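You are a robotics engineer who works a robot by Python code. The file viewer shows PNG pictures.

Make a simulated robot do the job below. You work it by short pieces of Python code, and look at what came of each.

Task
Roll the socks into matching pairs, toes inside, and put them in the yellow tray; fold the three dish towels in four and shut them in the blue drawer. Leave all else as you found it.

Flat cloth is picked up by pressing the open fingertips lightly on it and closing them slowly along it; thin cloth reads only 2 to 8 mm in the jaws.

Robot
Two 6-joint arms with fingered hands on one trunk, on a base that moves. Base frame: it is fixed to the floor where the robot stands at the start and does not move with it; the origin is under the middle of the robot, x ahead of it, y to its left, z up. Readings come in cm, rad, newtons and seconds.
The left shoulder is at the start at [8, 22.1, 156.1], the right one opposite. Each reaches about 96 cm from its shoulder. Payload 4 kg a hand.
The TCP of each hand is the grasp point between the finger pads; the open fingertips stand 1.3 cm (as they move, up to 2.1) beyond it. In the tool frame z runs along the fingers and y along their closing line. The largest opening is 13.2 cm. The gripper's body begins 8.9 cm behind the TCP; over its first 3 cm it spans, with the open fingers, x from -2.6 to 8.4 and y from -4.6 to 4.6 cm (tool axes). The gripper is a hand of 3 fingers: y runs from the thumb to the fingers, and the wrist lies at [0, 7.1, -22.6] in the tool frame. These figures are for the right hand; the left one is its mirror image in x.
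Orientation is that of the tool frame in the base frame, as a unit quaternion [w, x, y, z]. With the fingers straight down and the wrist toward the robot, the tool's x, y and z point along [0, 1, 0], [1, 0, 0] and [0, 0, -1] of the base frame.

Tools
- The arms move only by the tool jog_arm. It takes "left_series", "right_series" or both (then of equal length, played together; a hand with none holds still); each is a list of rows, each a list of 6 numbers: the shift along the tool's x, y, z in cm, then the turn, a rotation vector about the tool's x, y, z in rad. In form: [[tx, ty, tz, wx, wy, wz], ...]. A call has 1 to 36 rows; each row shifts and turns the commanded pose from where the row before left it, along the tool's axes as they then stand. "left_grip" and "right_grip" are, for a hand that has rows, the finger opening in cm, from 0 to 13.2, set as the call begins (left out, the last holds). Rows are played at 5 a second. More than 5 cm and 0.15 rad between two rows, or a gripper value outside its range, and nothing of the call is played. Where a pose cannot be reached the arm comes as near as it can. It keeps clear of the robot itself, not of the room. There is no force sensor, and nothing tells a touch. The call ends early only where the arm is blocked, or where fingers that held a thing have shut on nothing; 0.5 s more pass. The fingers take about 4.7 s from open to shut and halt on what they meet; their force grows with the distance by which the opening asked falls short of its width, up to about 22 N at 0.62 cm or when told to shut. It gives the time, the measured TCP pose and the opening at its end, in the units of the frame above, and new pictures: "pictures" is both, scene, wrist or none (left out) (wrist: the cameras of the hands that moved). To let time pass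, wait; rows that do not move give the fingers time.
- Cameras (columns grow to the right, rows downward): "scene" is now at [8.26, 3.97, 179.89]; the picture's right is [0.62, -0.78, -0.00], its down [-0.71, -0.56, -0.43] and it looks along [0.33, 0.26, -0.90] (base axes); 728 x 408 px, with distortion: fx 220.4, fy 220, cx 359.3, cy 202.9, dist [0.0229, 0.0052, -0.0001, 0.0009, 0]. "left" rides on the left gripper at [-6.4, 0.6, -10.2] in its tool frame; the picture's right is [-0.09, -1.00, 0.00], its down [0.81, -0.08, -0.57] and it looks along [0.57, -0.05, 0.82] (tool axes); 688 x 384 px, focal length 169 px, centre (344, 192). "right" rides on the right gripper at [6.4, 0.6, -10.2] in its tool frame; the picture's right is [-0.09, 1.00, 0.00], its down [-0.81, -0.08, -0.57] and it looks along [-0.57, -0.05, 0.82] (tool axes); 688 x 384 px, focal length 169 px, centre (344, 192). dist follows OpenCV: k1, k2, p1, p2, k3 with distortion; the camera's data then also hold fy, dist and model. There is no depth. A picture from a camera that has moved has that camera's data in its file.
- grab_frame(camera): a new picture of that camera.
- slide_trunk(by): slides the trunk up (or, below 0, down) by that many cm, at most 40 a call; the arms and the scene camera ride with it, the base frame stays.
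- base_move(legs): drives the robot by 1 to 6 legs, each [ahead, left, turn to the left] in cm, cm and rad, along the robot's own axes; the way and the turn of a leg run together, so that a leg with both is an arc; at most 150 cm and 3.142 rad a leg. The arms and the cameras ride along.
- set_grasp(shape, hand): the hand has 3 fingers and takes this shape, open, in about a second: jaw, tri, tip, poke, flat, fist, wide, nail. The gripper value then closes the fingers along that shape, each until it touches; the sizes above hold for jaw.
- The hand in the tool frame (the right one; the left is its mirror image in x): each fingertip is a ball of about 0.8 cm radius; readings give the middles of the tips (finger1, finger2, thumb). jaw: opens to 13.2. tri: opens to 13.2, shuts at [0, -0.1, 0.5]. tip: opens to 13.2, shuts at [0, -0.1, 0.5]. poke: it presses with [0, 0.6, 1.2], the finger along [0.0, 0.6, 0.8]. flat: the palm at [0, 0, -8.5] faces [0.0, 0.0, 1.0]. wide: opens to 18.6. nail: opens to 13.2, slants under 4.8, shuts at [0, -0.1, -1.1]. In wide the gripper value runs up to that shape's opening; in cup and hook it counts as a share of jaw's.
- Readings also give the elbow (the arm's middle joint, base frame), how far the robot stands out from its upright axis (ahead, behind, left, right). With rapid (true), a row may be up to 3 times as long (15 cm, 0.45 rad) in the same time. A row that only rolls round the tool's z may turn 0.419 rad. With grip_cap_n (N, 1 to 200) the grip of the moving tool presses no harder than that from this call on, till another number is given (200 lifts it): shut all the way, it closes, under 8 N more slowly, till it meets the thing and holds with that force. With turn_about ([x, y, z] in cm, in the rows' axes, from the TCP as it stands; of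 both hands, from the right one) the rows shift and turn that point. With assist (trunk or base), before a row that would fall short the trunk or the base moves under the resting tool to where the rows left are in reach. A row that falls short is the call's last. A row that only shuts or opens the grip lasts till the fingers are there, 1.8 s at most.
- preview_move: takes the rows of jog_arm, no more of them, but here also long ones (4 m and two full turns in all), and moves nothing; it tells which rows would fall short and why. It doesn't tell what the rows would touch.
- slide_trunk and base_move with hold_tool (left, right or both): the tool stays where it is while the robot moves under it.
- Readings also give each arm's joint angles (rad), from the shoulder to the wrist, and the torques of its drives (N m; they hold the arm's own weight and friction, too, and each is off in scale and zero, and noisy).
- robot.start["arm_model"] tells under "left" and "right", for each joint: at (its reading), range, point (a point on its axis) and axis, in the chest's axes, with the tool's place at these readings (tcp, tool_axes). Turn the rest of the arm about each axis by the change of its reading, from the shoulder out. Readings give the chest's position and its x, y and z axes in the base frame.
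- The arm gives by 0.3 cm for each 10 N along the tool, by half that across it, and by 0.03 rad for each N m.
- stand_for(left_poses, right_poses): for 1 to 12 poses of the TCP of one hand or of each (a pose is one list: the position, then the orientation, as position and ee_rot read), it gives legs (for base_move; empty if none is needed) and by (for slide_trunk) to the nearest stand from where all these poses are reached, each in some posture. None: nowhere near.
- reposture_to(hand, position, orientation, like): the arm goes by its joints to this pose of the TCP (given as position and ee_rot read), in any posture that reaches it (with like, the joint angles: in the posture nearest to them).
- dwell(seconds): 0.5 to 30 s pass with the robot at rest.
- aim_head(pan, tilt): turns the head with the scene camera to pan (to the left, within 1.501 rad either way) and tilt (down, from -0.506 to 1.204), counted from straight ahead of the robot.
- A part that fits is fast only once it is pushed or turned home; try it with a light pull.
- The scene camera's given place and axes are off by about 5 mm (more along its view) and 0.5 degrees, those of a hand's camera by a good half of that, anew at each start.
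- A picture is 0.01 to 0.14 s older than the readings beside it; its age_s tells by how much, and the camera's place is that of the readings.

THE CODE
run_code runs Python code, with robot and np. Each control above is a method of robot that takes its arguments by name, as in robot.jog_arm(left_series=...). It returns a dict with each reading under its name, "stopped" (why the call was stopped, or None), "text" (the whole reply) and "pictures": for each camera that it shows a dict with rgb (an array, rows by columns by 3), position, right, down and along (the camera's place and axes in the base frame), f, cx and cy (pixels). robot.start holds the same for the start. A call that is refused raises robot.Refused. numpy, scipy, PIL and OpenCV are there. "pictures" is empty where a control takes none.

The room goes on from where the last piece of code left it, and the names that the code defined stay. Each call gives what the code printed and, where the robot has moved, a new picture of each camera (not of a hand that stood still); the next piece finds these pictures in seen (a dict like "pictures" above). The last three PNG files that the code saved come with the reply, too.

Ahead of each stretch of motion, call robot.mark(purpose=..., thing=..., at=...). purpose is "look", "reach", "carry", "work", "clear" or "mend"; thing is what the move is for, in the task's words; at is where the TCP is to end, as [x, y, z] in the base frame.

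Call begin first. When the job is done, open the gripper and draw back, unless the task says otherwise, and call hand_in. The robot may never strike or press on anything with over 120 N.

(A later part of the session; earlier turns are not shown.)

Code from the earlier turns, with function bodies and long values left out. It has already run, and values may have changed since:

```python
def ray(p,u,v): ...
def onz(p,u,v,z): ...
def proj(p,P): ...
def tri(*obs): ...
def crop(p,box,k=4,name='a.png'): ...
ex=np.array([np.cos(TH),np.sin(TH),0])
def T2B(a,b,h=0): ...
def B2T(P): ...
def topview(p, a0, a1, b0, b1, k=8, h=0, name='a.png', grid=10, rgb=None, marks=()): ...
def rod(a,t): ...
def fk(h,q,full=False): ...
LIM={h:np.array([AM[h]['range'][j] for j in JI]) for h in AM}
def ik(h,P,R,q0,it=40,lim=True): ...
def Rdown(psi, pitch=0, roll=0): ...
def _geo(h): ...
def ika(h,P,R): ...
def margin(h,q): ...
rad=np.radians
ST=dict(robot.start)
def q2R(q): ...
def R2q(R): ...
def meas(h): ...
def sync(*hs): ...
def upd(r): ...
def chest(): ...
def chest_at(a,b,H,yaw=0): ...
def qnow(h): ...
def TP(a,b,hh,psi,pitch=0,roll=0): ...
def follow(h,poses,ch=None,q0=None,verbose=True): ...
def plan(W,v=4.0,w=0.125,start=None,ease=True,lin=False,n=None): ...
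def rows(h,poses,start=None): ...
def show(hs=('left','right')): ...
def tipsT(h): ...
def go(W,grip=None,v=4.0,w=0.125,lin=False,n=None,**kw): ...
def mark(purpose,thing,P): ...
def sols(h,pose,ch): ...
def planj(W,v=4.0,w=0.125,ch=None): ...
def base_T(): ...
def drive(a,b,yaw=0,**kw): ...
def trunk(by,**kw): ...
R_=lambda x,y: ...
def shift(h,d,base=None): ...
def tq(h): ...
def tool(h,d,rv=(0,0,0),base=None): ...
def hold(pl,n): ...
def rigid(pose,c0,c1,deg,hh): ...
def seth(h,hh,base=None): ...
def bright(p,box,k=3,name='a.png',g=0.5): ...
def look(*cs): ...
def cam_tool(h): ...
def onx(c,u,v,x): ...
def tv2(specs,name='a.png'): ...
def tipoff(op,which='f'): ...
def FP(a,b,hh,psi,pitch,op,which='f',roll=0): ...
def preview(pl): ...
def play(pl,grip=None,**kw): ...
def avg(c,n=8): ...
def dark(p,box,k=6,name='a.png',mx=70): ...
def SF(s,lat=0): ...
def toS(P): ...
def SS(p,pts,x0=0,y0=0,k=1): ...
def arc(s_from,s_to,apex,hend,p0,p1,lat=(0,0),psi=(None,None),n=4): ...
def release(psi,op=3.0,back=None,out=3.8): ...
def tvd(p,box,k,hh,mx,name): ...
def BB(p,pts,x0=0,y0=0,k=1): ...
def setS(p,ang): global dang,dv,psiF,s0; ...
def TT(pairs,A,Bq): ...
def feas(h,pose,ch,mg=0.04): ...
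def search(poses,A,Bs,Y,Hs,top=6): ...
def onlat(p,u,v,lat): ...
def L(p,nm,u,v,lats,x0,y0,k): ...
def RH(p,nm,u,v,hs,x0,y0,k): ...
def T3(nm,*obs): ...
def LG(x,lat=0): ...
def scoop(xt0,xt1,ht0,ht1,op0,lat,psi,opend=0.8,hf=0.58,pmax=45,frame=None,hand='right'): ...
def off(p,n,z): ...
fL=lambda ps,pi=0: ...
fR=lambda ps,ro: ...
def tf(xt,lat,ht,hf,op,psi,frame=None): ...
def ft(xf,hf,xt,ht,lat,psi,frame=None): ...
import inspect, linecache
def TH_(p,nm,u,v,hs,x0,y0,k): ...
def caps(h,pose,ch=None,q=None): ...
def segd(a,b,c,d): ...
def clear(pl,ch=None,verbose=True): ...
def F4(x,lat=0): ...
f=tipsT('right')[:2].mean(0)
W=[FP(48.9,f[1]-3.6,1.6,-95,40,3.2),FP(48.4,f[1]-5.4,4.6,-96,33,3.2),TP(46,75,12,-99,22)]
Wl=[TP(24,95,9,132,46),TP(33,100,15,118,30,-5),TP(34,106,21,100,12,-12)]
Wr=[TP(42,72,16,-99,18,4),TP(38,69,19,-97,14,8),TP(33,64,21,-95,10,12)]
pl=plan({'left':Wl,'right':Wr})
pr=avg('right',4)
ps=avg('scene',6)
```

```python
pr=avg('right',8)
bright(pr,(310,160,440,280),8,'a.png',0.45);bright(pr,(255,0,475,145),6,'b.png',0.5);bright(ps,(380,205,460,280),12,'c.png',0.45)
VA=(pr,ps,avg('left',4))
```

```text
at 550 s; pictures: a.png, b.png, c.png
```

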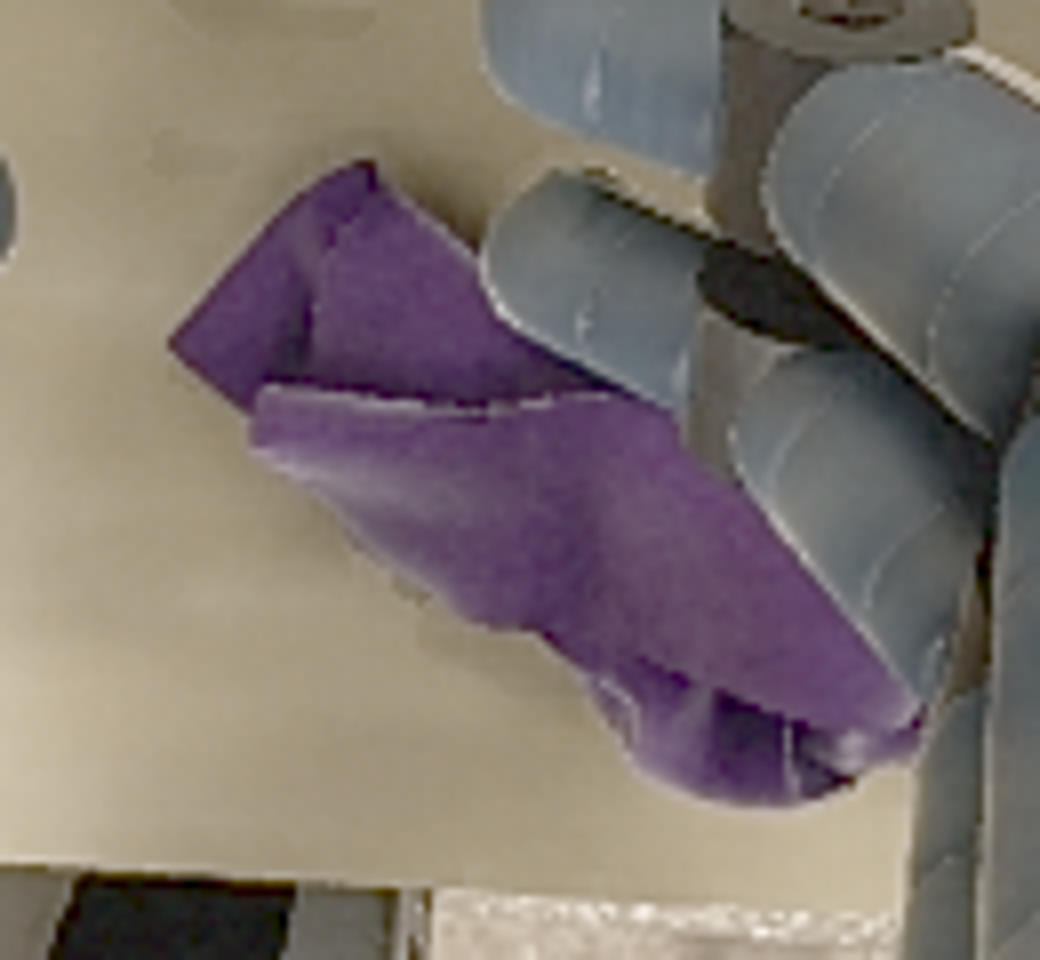

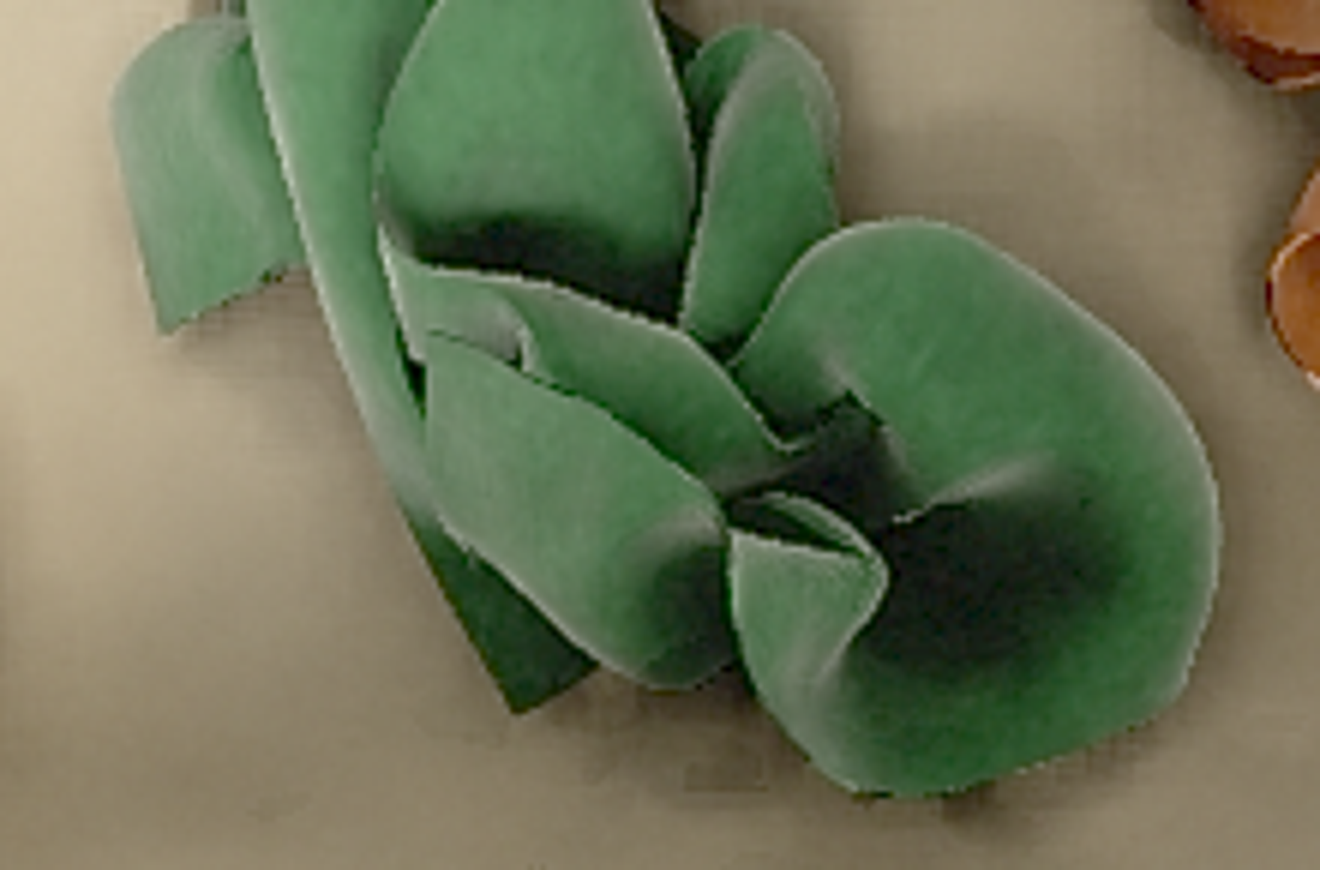

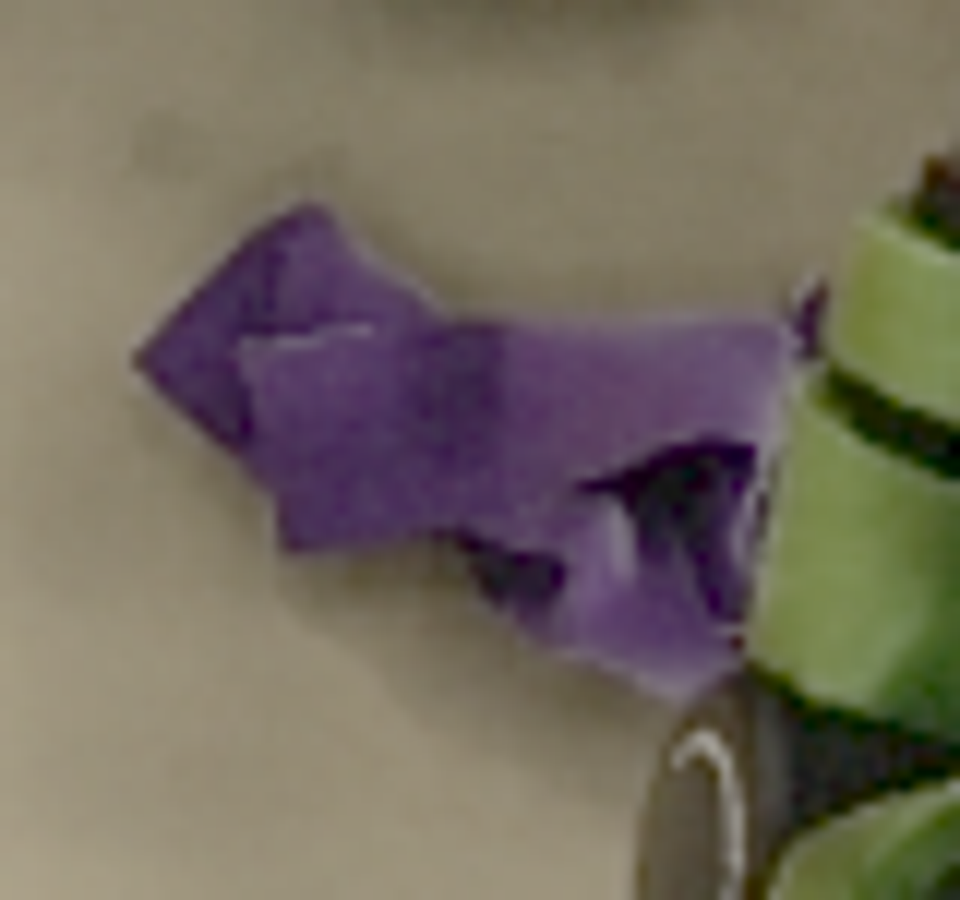

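```python
W=[TP(24,62,14,92,12,-4),TP(19.5,53.5,8.5,90,10,0)]
pl=plan({'left':W});print(preview(pl));follow('left',pl['left']);c=clear(pl)
mark('reach','purple dish towel',W[-1])
r=play(pl,grip={'left':3.5})
pl_=avg('left',6);pr=avg('right',4)
bright(pl_,(250,40,560,300),4,'a.png',0.5)
tv2([(pl_,(6,32,28,58),30,0,0.5),(pr,(6,32,28,58),30,0,0.5)],'c.png')
```

```text
True
left n 10 margins [1.27 1.1  0.37 1.91 0.17 0.79] maxstep 0.10 end [-0.6  -0.05  1.95  0.71 -1.37  2.21] min|q6| 1.37
clearance (np.float64(11.1), 9, 'cam', 'fing')
left T [19.5  53.61  8.51] err [0.01 0.1  0.01] rot 0.003 open 3.41 tips h [7.43 7.56 8.6 ]
at 552 s; pictures: scene, left, a.png, c.png
```

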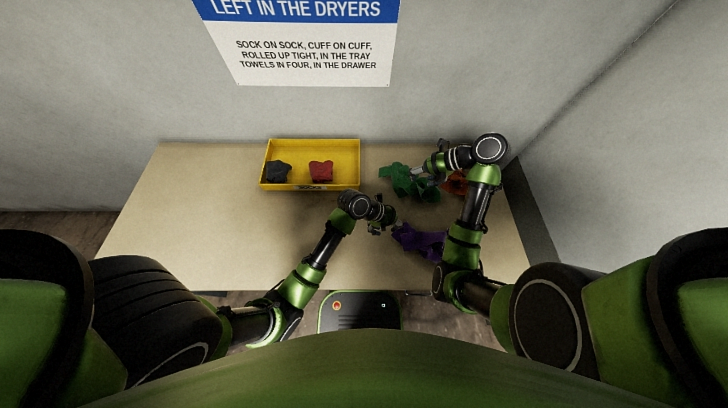

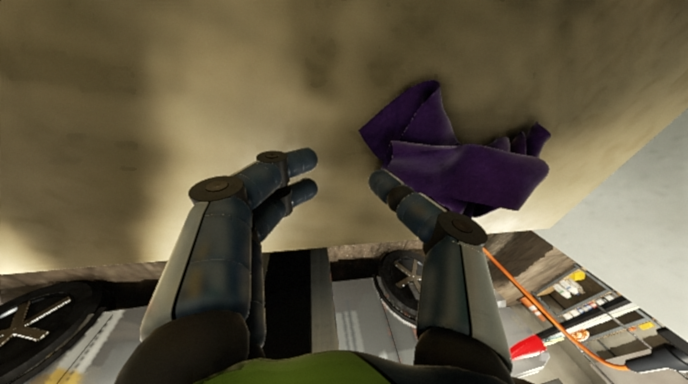

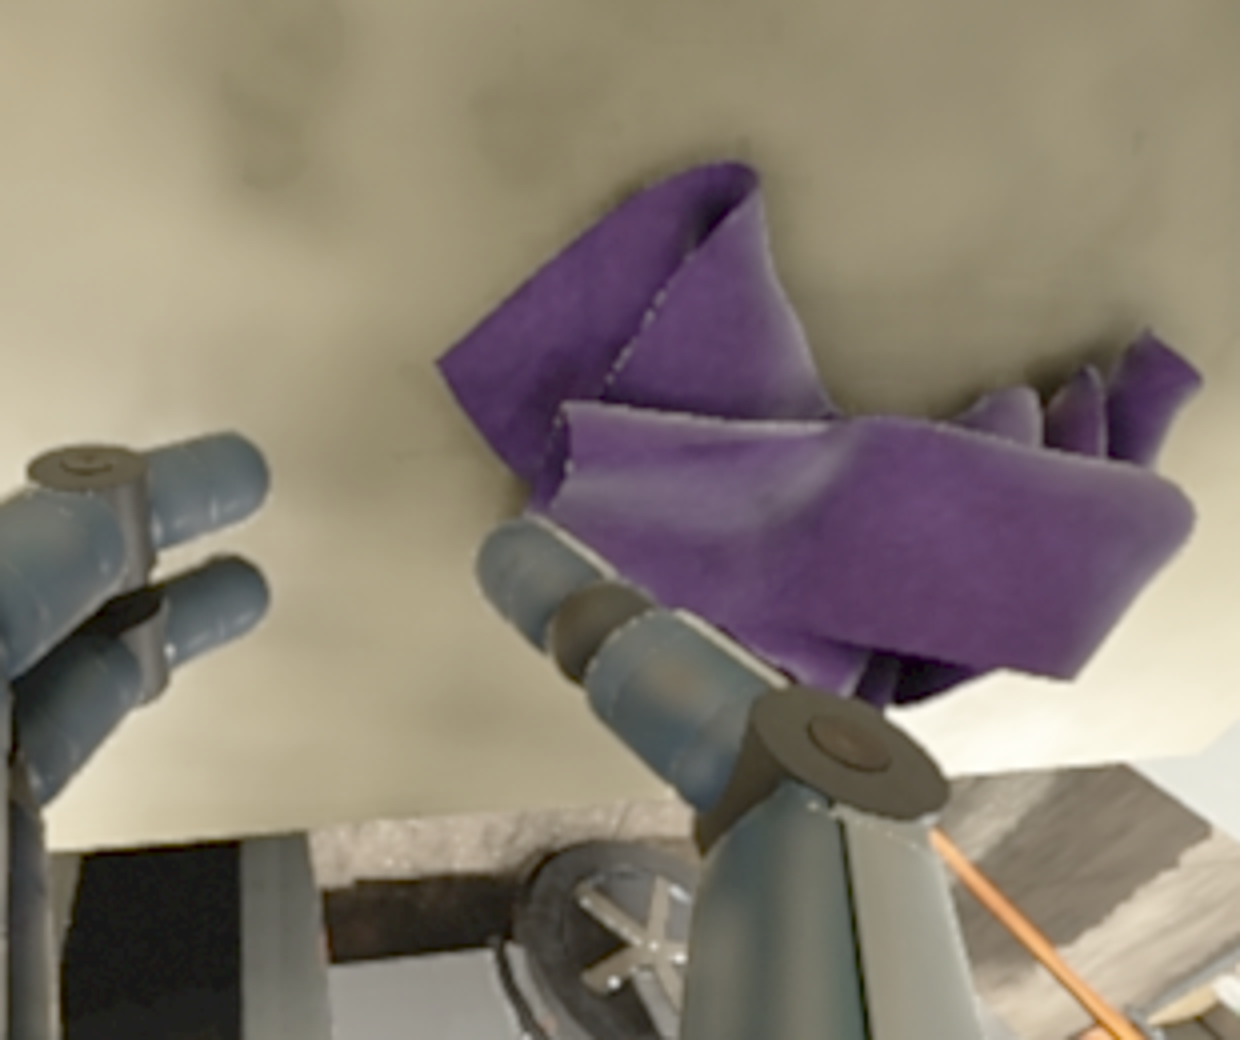

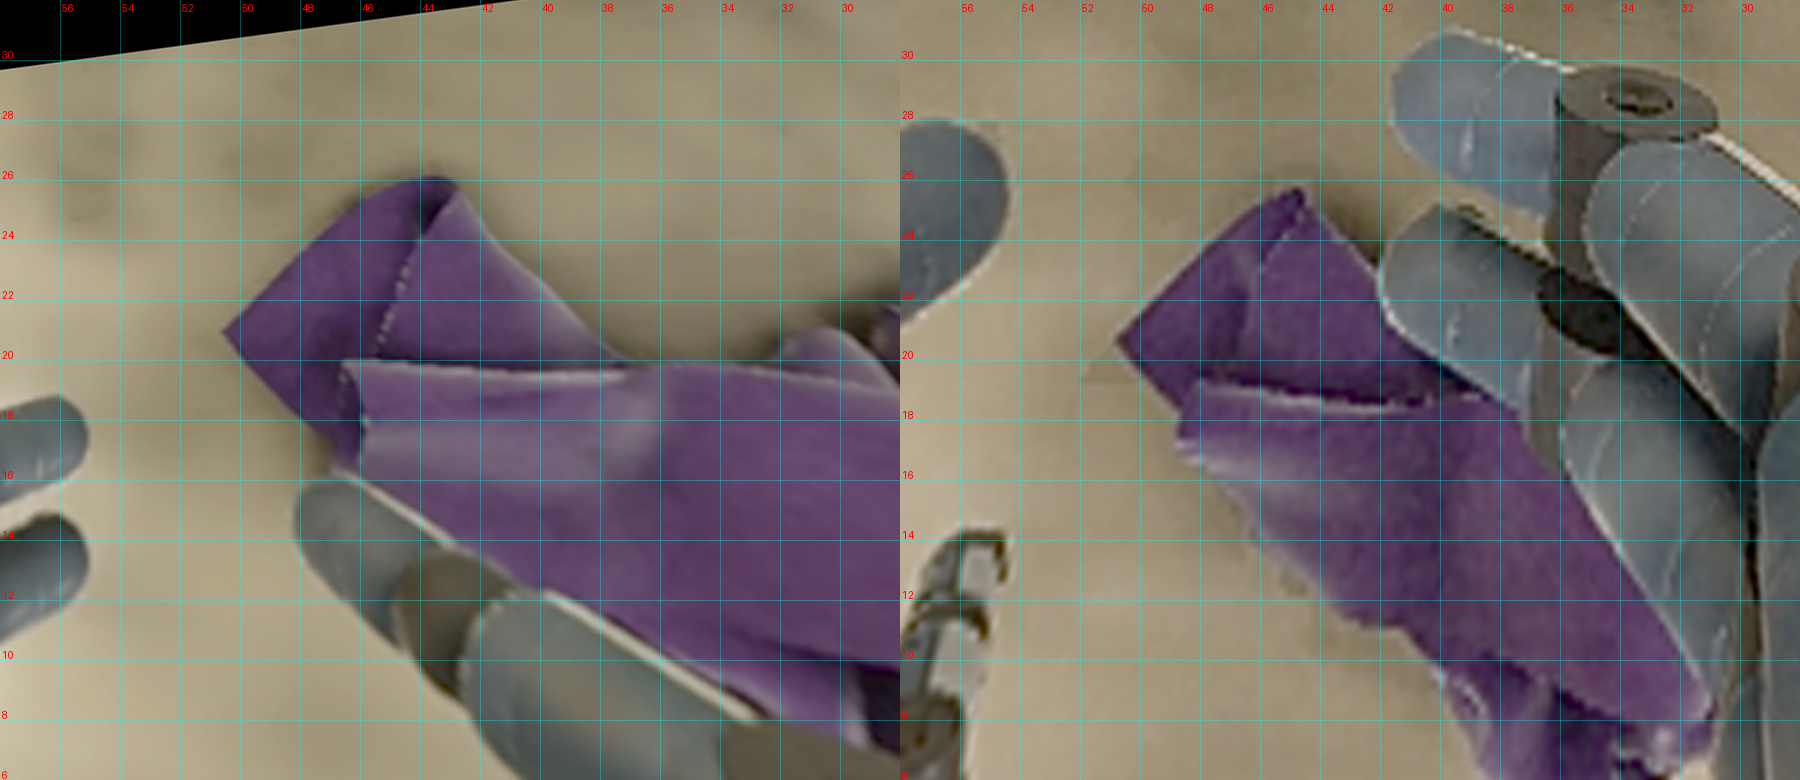

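```python
T3('C2',(pl_,391.3,140.5),(pr,342.8,208.1));T3('C1',(pl_,250+438/4,40+362/4),(pr,310+168/8,160+345/8))
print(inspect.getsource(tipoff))
th=(21.5,48.3);psi=130
W=[FP(th[0]-0.1,th[1]+0.5,3.2,psi-8,0,3.0,'t'),FP(*th,0.5,psi,0,3.0,'t')]
pl=plan({'left':W},v=[2.5,1.0]);print(preview(pl));follow('left',pl['left']);c=clear(pl)
mark('reach','purple dish towel',W[-1])
r=play(pl,grip={'left':3.0});print(tipsT('left'))
pl_=avg('left',6)
bright(pl_,(250,60,470,260),5,'a.png',0.5)
```

```text
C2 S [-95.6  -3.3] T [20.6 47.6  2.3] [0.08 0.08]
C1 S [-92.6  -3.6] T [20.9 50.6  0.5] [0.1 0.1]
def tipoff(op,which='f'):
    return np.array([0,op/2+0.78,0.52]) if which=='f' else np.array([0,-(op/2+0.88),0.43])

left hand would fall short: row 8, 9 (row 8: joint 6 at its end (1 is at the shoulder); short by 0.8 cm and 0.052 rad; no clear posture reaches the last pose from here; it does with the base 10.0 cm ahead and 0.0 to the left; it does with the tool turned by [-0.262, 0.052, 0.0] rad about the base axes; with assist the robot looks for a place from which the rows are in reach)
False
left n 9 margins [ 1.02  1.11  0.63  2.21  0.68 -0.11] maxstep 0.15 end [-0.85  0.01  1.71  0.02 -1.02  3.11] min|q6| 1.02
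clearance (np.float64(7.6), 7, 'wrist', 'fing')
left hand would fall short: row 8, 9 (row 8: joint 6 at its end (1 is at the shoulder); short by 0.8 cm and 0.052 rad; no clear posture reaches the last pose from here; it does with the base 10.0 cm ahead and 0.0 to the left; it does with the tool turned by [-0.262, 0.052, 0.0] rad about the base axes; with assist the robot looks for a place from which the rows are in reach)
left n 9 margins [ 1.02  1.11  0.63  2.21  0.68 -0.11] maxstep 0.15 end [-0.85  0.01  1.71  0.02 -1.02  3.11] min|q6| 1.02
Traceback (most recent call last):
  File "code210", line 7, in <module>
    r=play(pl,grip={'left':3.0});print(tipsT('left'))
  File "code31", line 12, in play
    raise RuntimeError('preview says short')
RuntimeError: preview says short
at 552 s; pictures: scene
```

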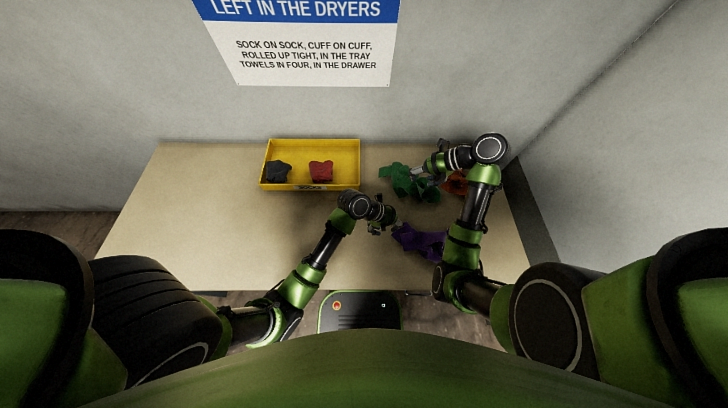

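```python
th=(21.7,48.45);psi=120
W=[FP(th[0]+0.1,th[1]+0.3,3.6,psi-5,0,3.0,'t'),FP(*th,0.45,psi,0,3.0,'t')]
pl=plan({'left':W},v=[2.5,1.0]);follow('left',pl['left'])
mark('reach','purple dish towel',W[-1])
r=play(pl,grip={'left':3.0});print(tipsT('left'))
pl_=avg('left',6)
bright(pl_,(250,60,470,260),5,'a.png',0.5)
```

```text
left n 8 margins [1.06 1.11 0.64 2.21 0.68 0.15] maxstep 0.15 end [-0.8   0.02  1.7   0.18 -1.04  2.86] min|q6| 1.04
left T [20.57 50.57  0.98] err [0.06 0.05 0.1 ] rot 0.003 open 3.07 tips h [0.48 0.49 0.54]
[[20.5  53.24  0.48]
 [18.44 51.99  0.49]
 [21.81 48.47  0.54]]
at 555 s; pictures: scene, left, a.png
```

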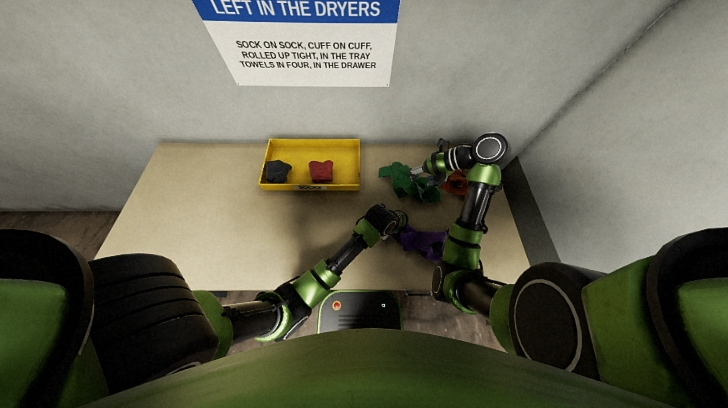

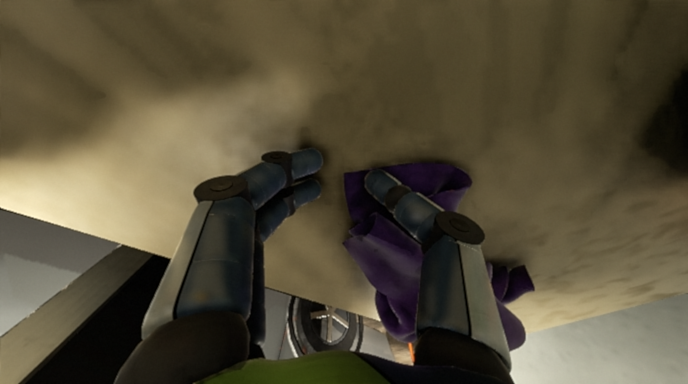

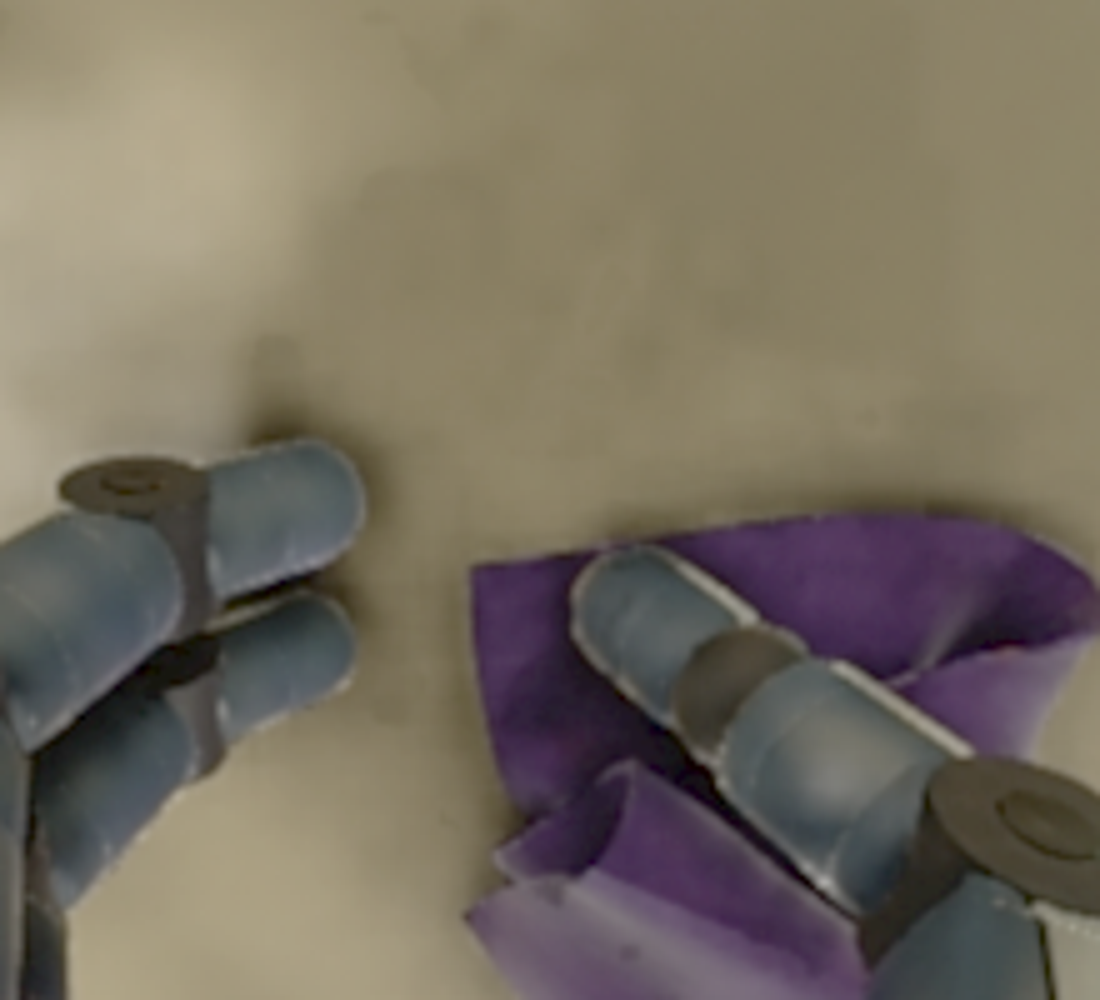

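```python
def tclose(th,ht,psi,op0,pitch=0,extra=3,slide=0.0):
    "rows that keep the thumb tip in place while the hand closes"
    N=int(np.ceil(op0/0.56));u=np.array([np.cos(rad(psi)),np.sin(rad(psi))]);out=[]
    for k in range(1,N+1):
        op=max(0.0,op0-0.56*k);out.append(FP(*(np.array(th)+u*slide*k/N),ht,psi,pitch,op,'t'))
    return out+[out[-1]]*extra
mark('work','purple dish towel',TP(*th,5,psi))
r=play({'left':tclose(th,0.47,psi,3.0)},grip={'left':0},grip_cap_n=14);print(tipsT('left'))
p0=avg('left',3);bright(p0,(250,60,470,260),4,'b.png',0.5)
r=go({'left':[shift('left',[0,1,2]),shift('left',[-0.5,4,6])]},v=[1,2])
pl_=avg('left',4)
bright(pl_,(250,60,470,260),4,'a.png',0.5)
```

```text
left T [21.27 49.29  0.96] err [0.02 0.07 0.06] rot 0.003 open 0.0 tips h [0.57 0.49 0.65]
[[22.33 49.95  0.57]
 [20.24 48.77  0.49]
 [21.45 48.92  0.65]]
left T [20.79 53.38  6.91] err [0.05 0.16 0.01] rot 0.002 open 0.0 tips h [6.25 6.3  6.49]
at 561 s; pictures: scene, left, b.png, a.png
```

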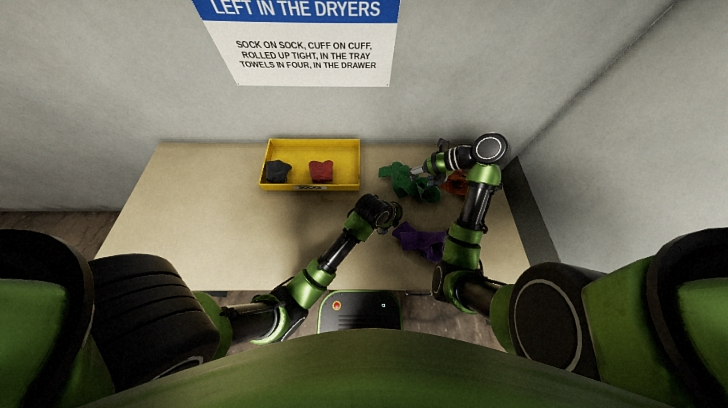

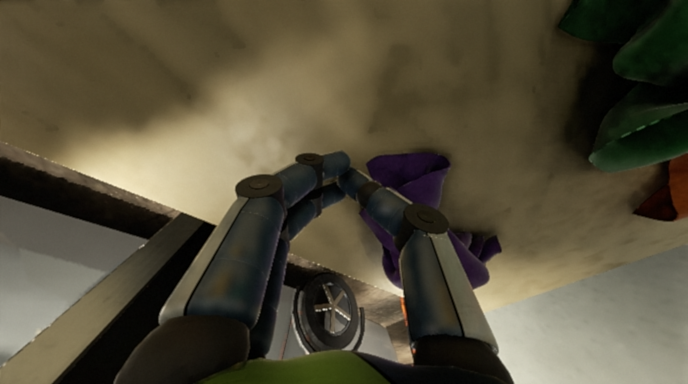

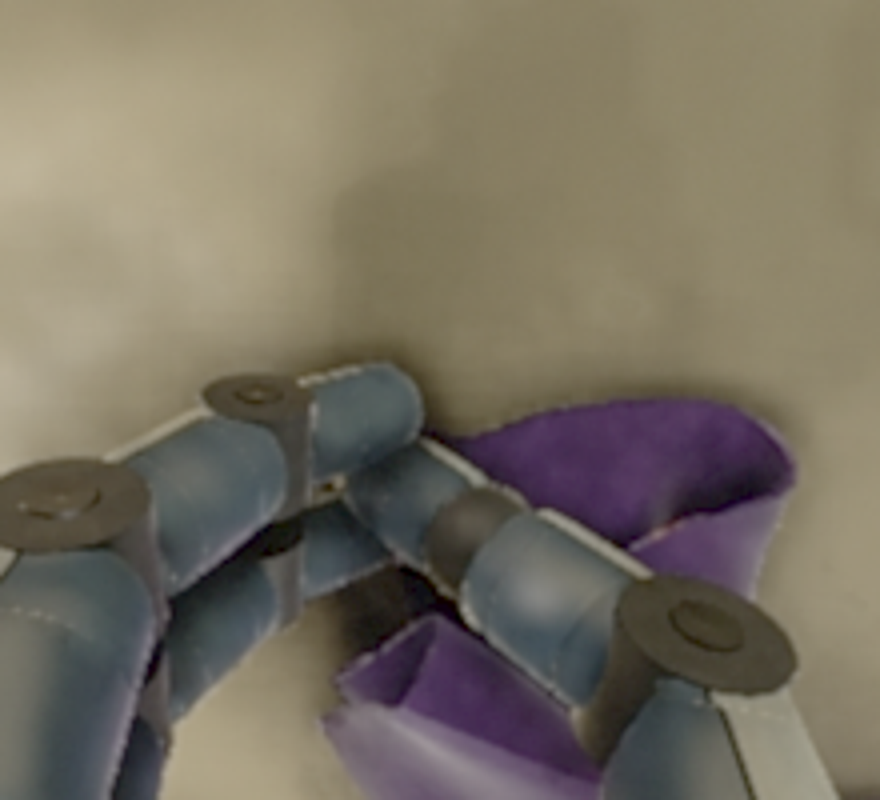

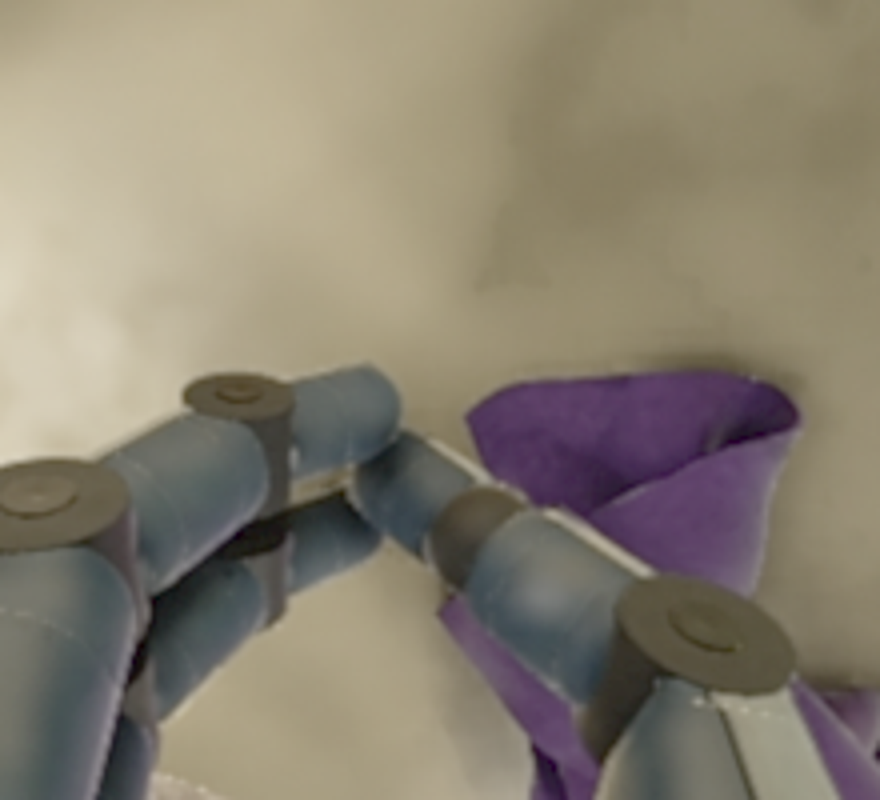

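```python
pl_=avg('left',8);pr=avg('right',8);ps=avg('scene',8)
tv2([(pl_,(6,32,22,54),28,0,0.45),(pr,(6,32,22,54),28,0,0.45)],'c.png')
bright(pl_,(340,130,520,300),6,'a.png',0.45)
bright(ps,(380,205,460,280),12,'b.png',0.45)
```

```text
at 570 s; pictures: c.png, a.png, b.png
```

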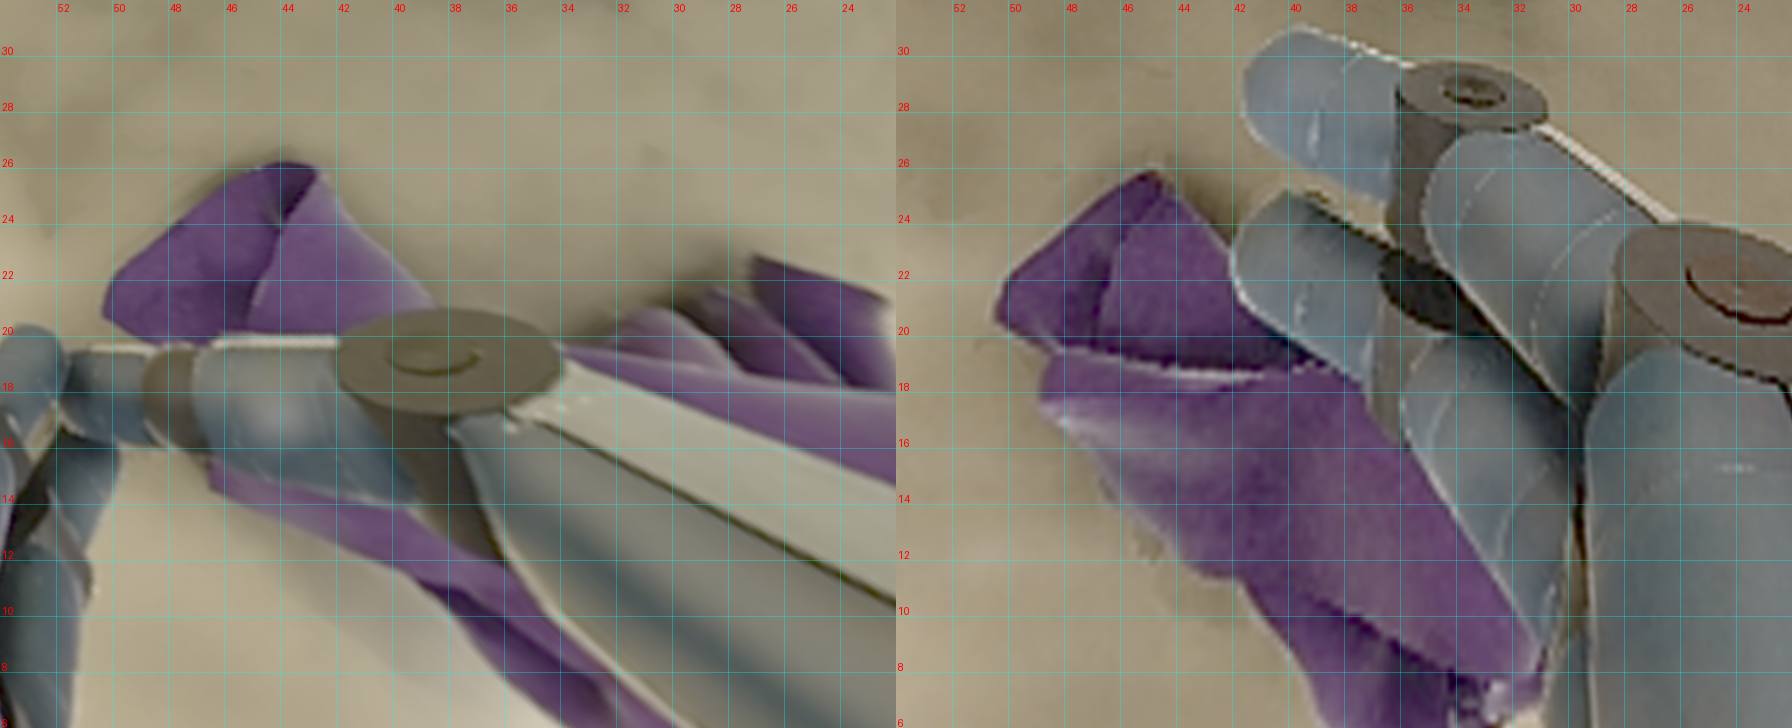

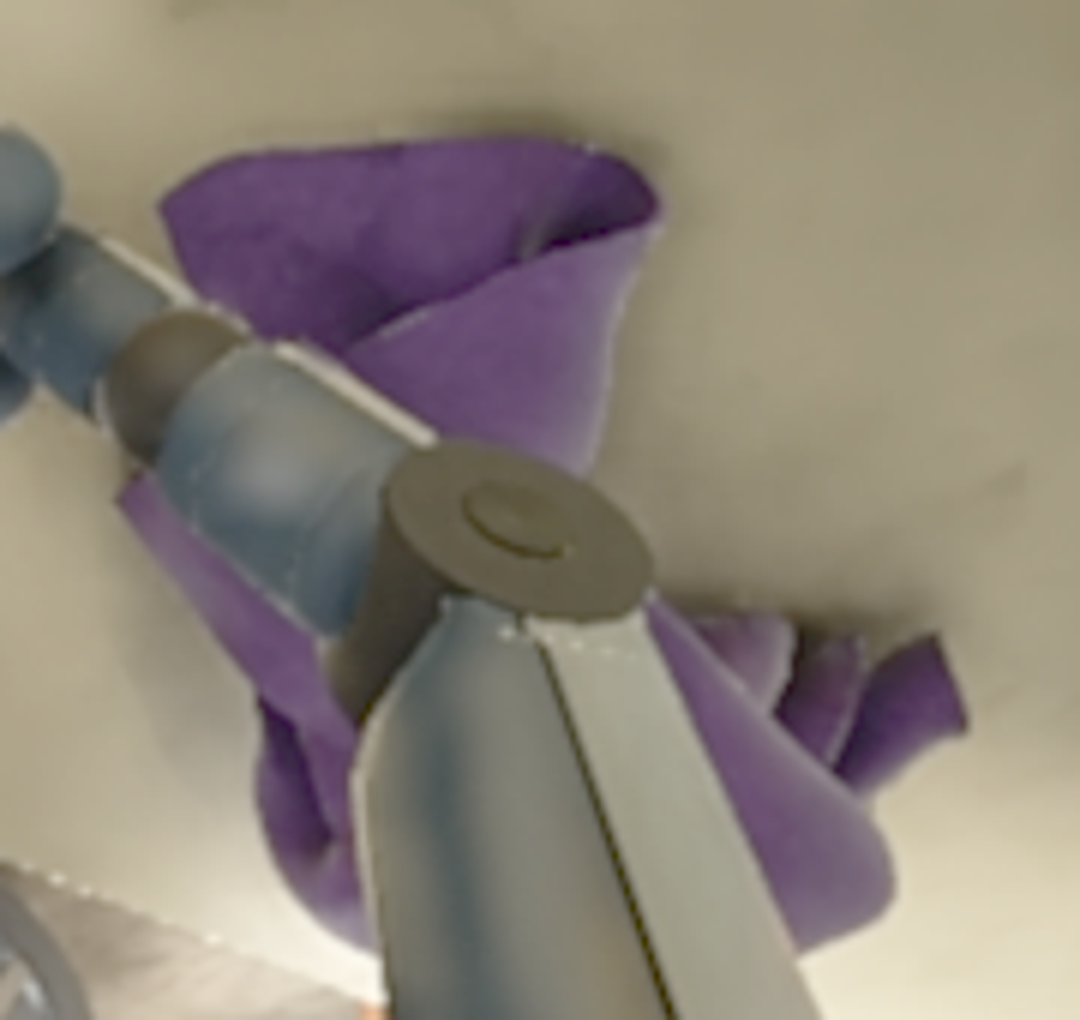

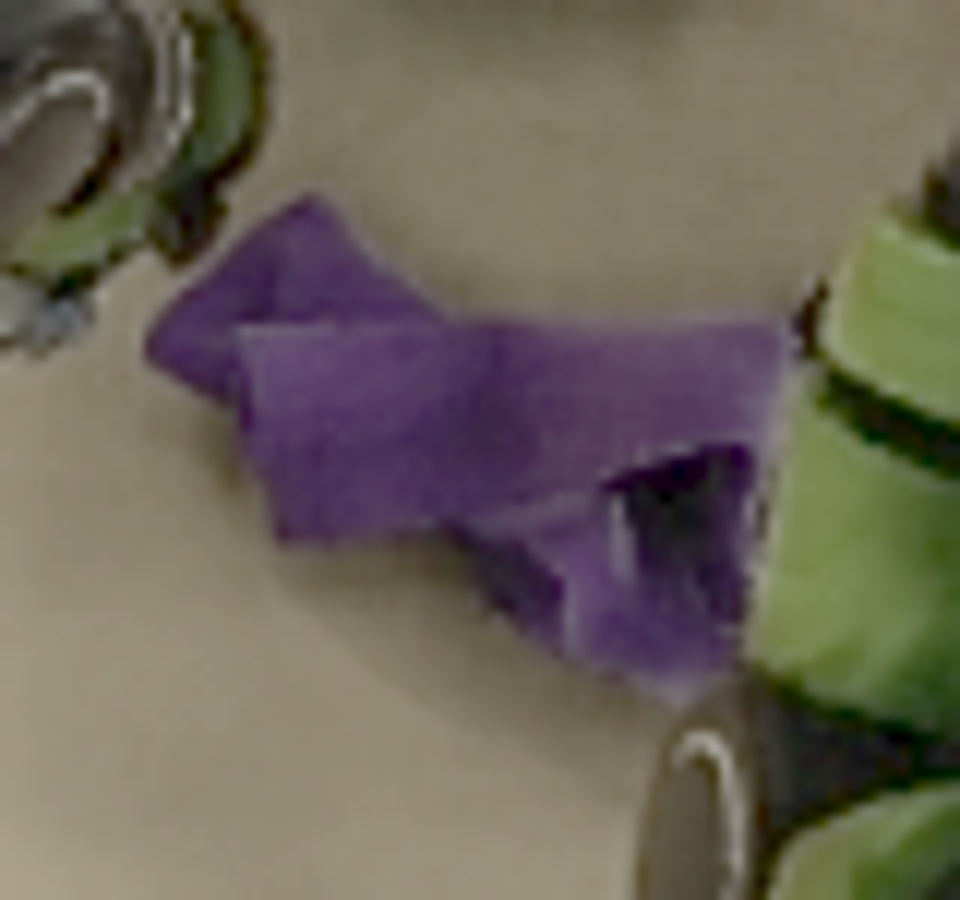

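```python
psi=118;u=np.array([np.cos(rad(psi)),np.sin(rad(psi))]);F=np.array([21.15,48.95]);op=2.6
W=[FP(*(F+0.8*u),3.5,psi,24,op),FP(*F,0.45,psi,24,op)]
mark('mend','purple dish towel',W[-1])
go({'left':W},grip={'left':op},v=[1.6,0.9],w=0.12,quiet=True);print(tipsT('left'))
p0=avg('left',3);bright(p0,(250,60,470,260),4,'b.png',0.5)
W=[FP(*(F+2.2*u),0.42,psi,18,op),FP(*(F+3.4*u),0.42,psi,0.5,op)]
r=go({'left':W},v=0.8,w=0.1);print(tipsT('left'))
pl_=avg('left',4)
bright(pl_,(250,60,470,260),4,'a.png',0.5)
```

```text
[[22.34 49.55  0.43]
 [20.19 48.53  0.47]
 [23.04 45.65  2.38]]
left T [20.63 50.22  1.  ] err [0.11 0.08 0.04] rot 0.006 open 2.68 tips h [0.41 0.46 0.71]
[[20.74 52.53  0.41]
 [18.57 51.47  0.46]
 [21.65 48.23  0.71]]
at 575 s; pictures: scene, left, b.png, a.png
```

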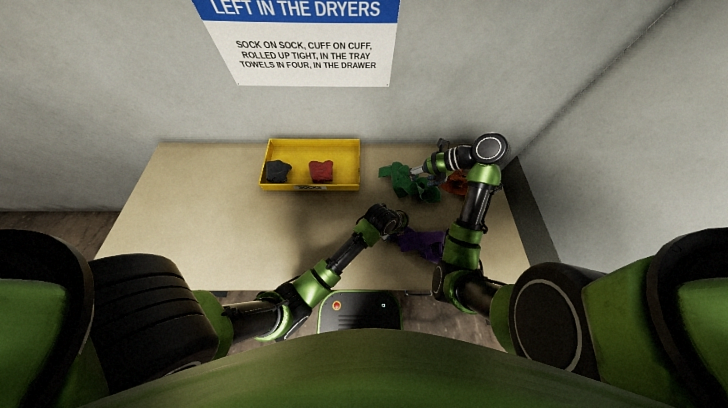

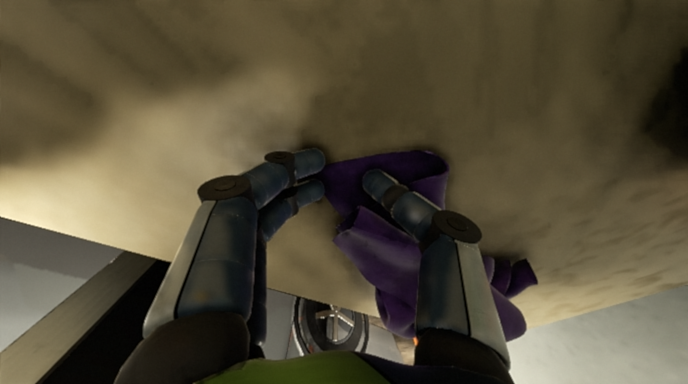

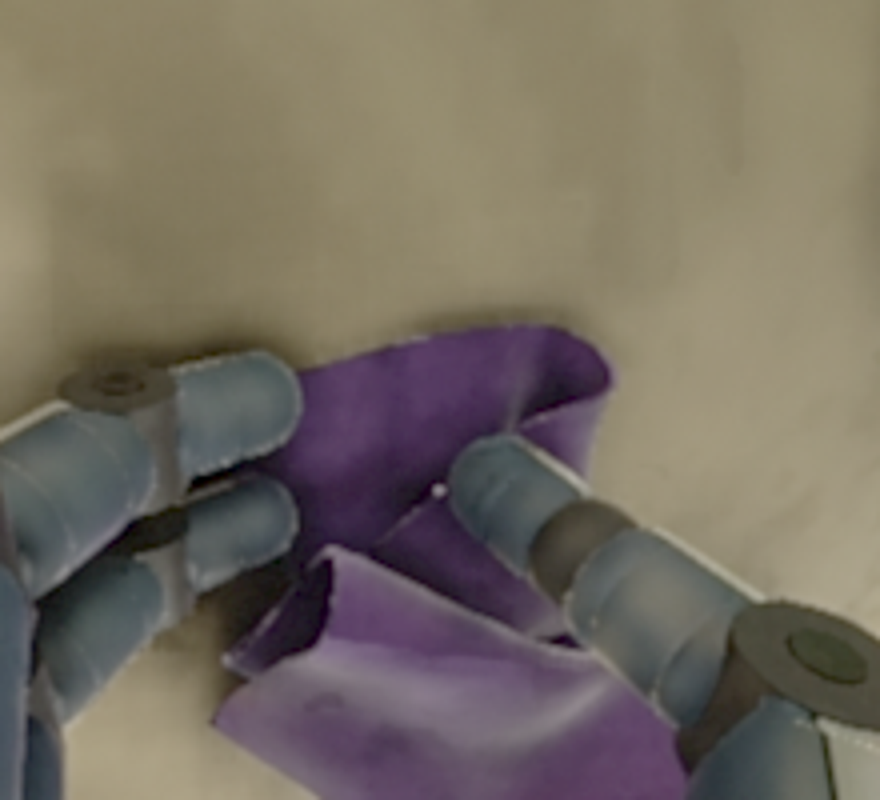

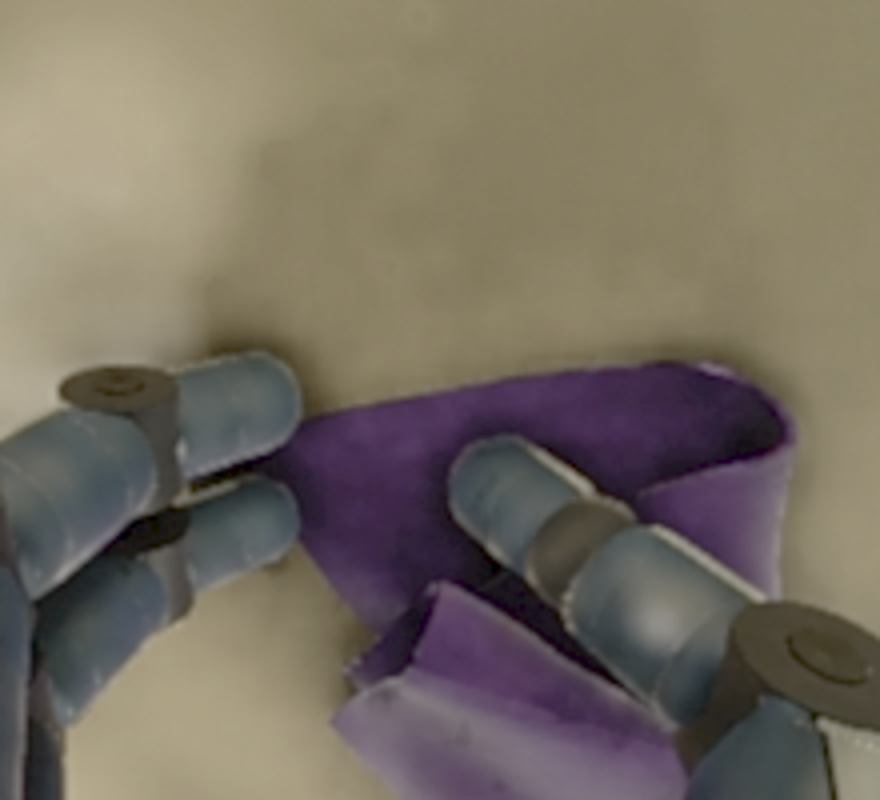

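```python
F2=F+2.1*u;op=2.2
W=[FP(*(F+3.0*u),1.0,psi,0,op),FP(*F2,0.9,psi,0,op),FP(*F2,0.22,psi,0,op)]
mark('mend','purple dish towel',W[-1])
go({'left':W},grip={'left':op},v=0.6,quiet=True);print(tipsT('left'))
p0=avg('left',3);bright(p0,(250,60,470,260),4,'b.png',0.5)
r=play(hold({'left':[shift('left',[0,0,0.03])]},6),grip={'left':0},grip_cap_n=14);print(tipsT('left'))
pl_=avg('left',4)
bright(pl_,(250,60,470,260),4,'a.png',0.5)
```

```text
STOPPED: stopped in row 4 (left hand): the held thing left the tool; the commanded pose is now the measured one
clock: 576.5
left_position: [78.21, 34.75, 83.73]
left_ee_rot: [0.001, -0.183, 0.983, -0.002]
left_opening: 2.18
left_shape: jaw
left_fingertips: [[-1.13, 1.79, 0.49], [1.2, 1.96, 0.45], [0.03, -2.0, 0.37]]
left_joint angles: [-0.815, 0.047, 0.0, 1.677, 0.199, -1.049, 2.831]
left_joint torques: [0.76, 11.36, 0.6, 6.69, 0.2, 0.47, 0.03]
left_elbow: [54.9, 69.1, 104.8]
right_position: [88.85, 26.08, 103.56]
right_ee_rot: [-0.077, 0.987, -0.088, 0.11]
right_opening: 4.13
right_shape: jaw
right_fingertips: [[1.17, 2.71, 0.45], [-1.19, 2.79, 0.54], [0.0, -2.88, 0.38]]
right_joint angles: [0.239, 0.15, 0.0, 2.101, 1.007, -1.972, 1.873]
right_joint torques: [-0.95, 10.22, -0.48, 5.57, 0.55, 0.52, -0.08]
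right_elbow: [55.2, 26.4, 105.6]
left joints allow a turn about the tool's z of: [1.745, 0.0]
trunk travel left (down, up): [-67.4, 16.6]
robot x, y, heading: [41.04, 52.81, -0.113]
stands out: [57.0, 29.0, 32.0, 37.0]
chest position: [41.32, 52.44, 142.1]
chest axes: [[0.9931, -0.1171, -0.0019], [0.1171, 0.9931, 0.0009], [0.0018, -0.0011, 1.0]]
head pan, tilt: [-0.002, 1.1]
stopped in row 4 (left hand): the held thing left the tool; the commanded pose is now the measured one
Traceback (most recent call last):
  File "code215", line 4, in <module>
    go({'left':W},grip={'left':op},v=0.6,quiet=True);print(tipsT('left'))
    ~~^^^^^^^^^^^^^^^^^^^^^^^^^^^^^^^^^^^^^^^^^^^^^^
  File "code8", line 88, in go
    def go(W,grip=None,v=4.0,w=0.125,lin=False,n=None,**kw): return play(plan(W,v,w,lin=lin,n=n),grip,**kw)
                                                                    ~~~~^^^^^^^^^^^^^^^^^^^^^^^^^^^^^^^^^^^
  File "code31", line 13, in play
    r=_play(pl,grip,**kw)
  File "code8", line 84, in play
    print(r['text']);sync(*hs);raise RuntimeError('stopped')
                               ^^^^^^^^^^^^^^^^^^^^^^^^^^^^^
RuntimeError: stopped
at 576 s; pictures: scene, left
```

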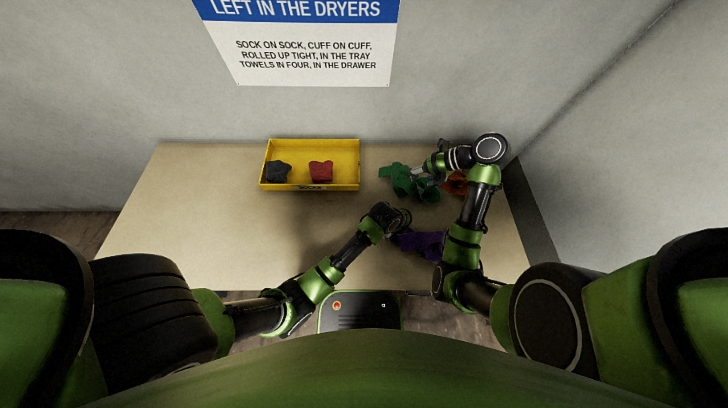

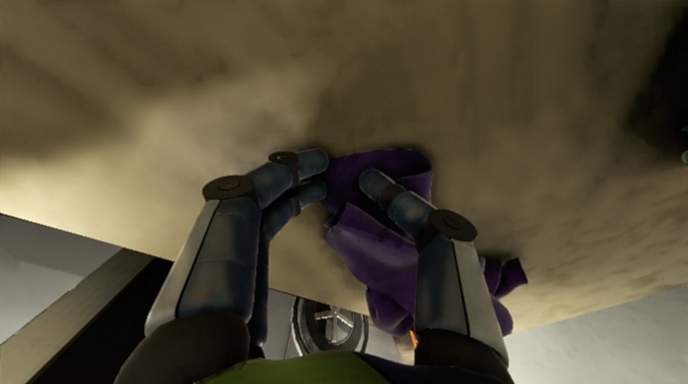

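```python
print(tipsT('left'))
go({'left':[FP(*F2,0.22,psi,0,op)]},n=2,quiet=True);print(tipsT('left'))
p0=avg('left',3);bright(p0,(250,60,470,260),4,'b.png',0.5)
r=play(hold({'left':[shift('left',[0,0,0.03])]},6),grip={'left':0},grip_cap_n=14);print(tipsT('left'))
pl_=avg('left',4)
bright(pl_,(250,60,470,260),4,'a.png',0.5)
```

```text
[[21.28 51.37  0.73]
 [19.14 50.42  0.77]
 [22.03 47.48  0.87]]
[[21.21 51.24  0.49]
 [19.08 50.29  0.53]
 [21.97 47.35  0.63]]
left T [21.1  49.1   0.99] err [ 0.05 -0.05  0.22] rot 0.006 open 0.0 tips h [0.43 0.65 0.56]
[[21.88 50.11  0.43]
 [19.88 48.84  0.65]
 [21.46 48.47  0.56]]
at 580 s; pictures: scene, left, b.png, a.png
```

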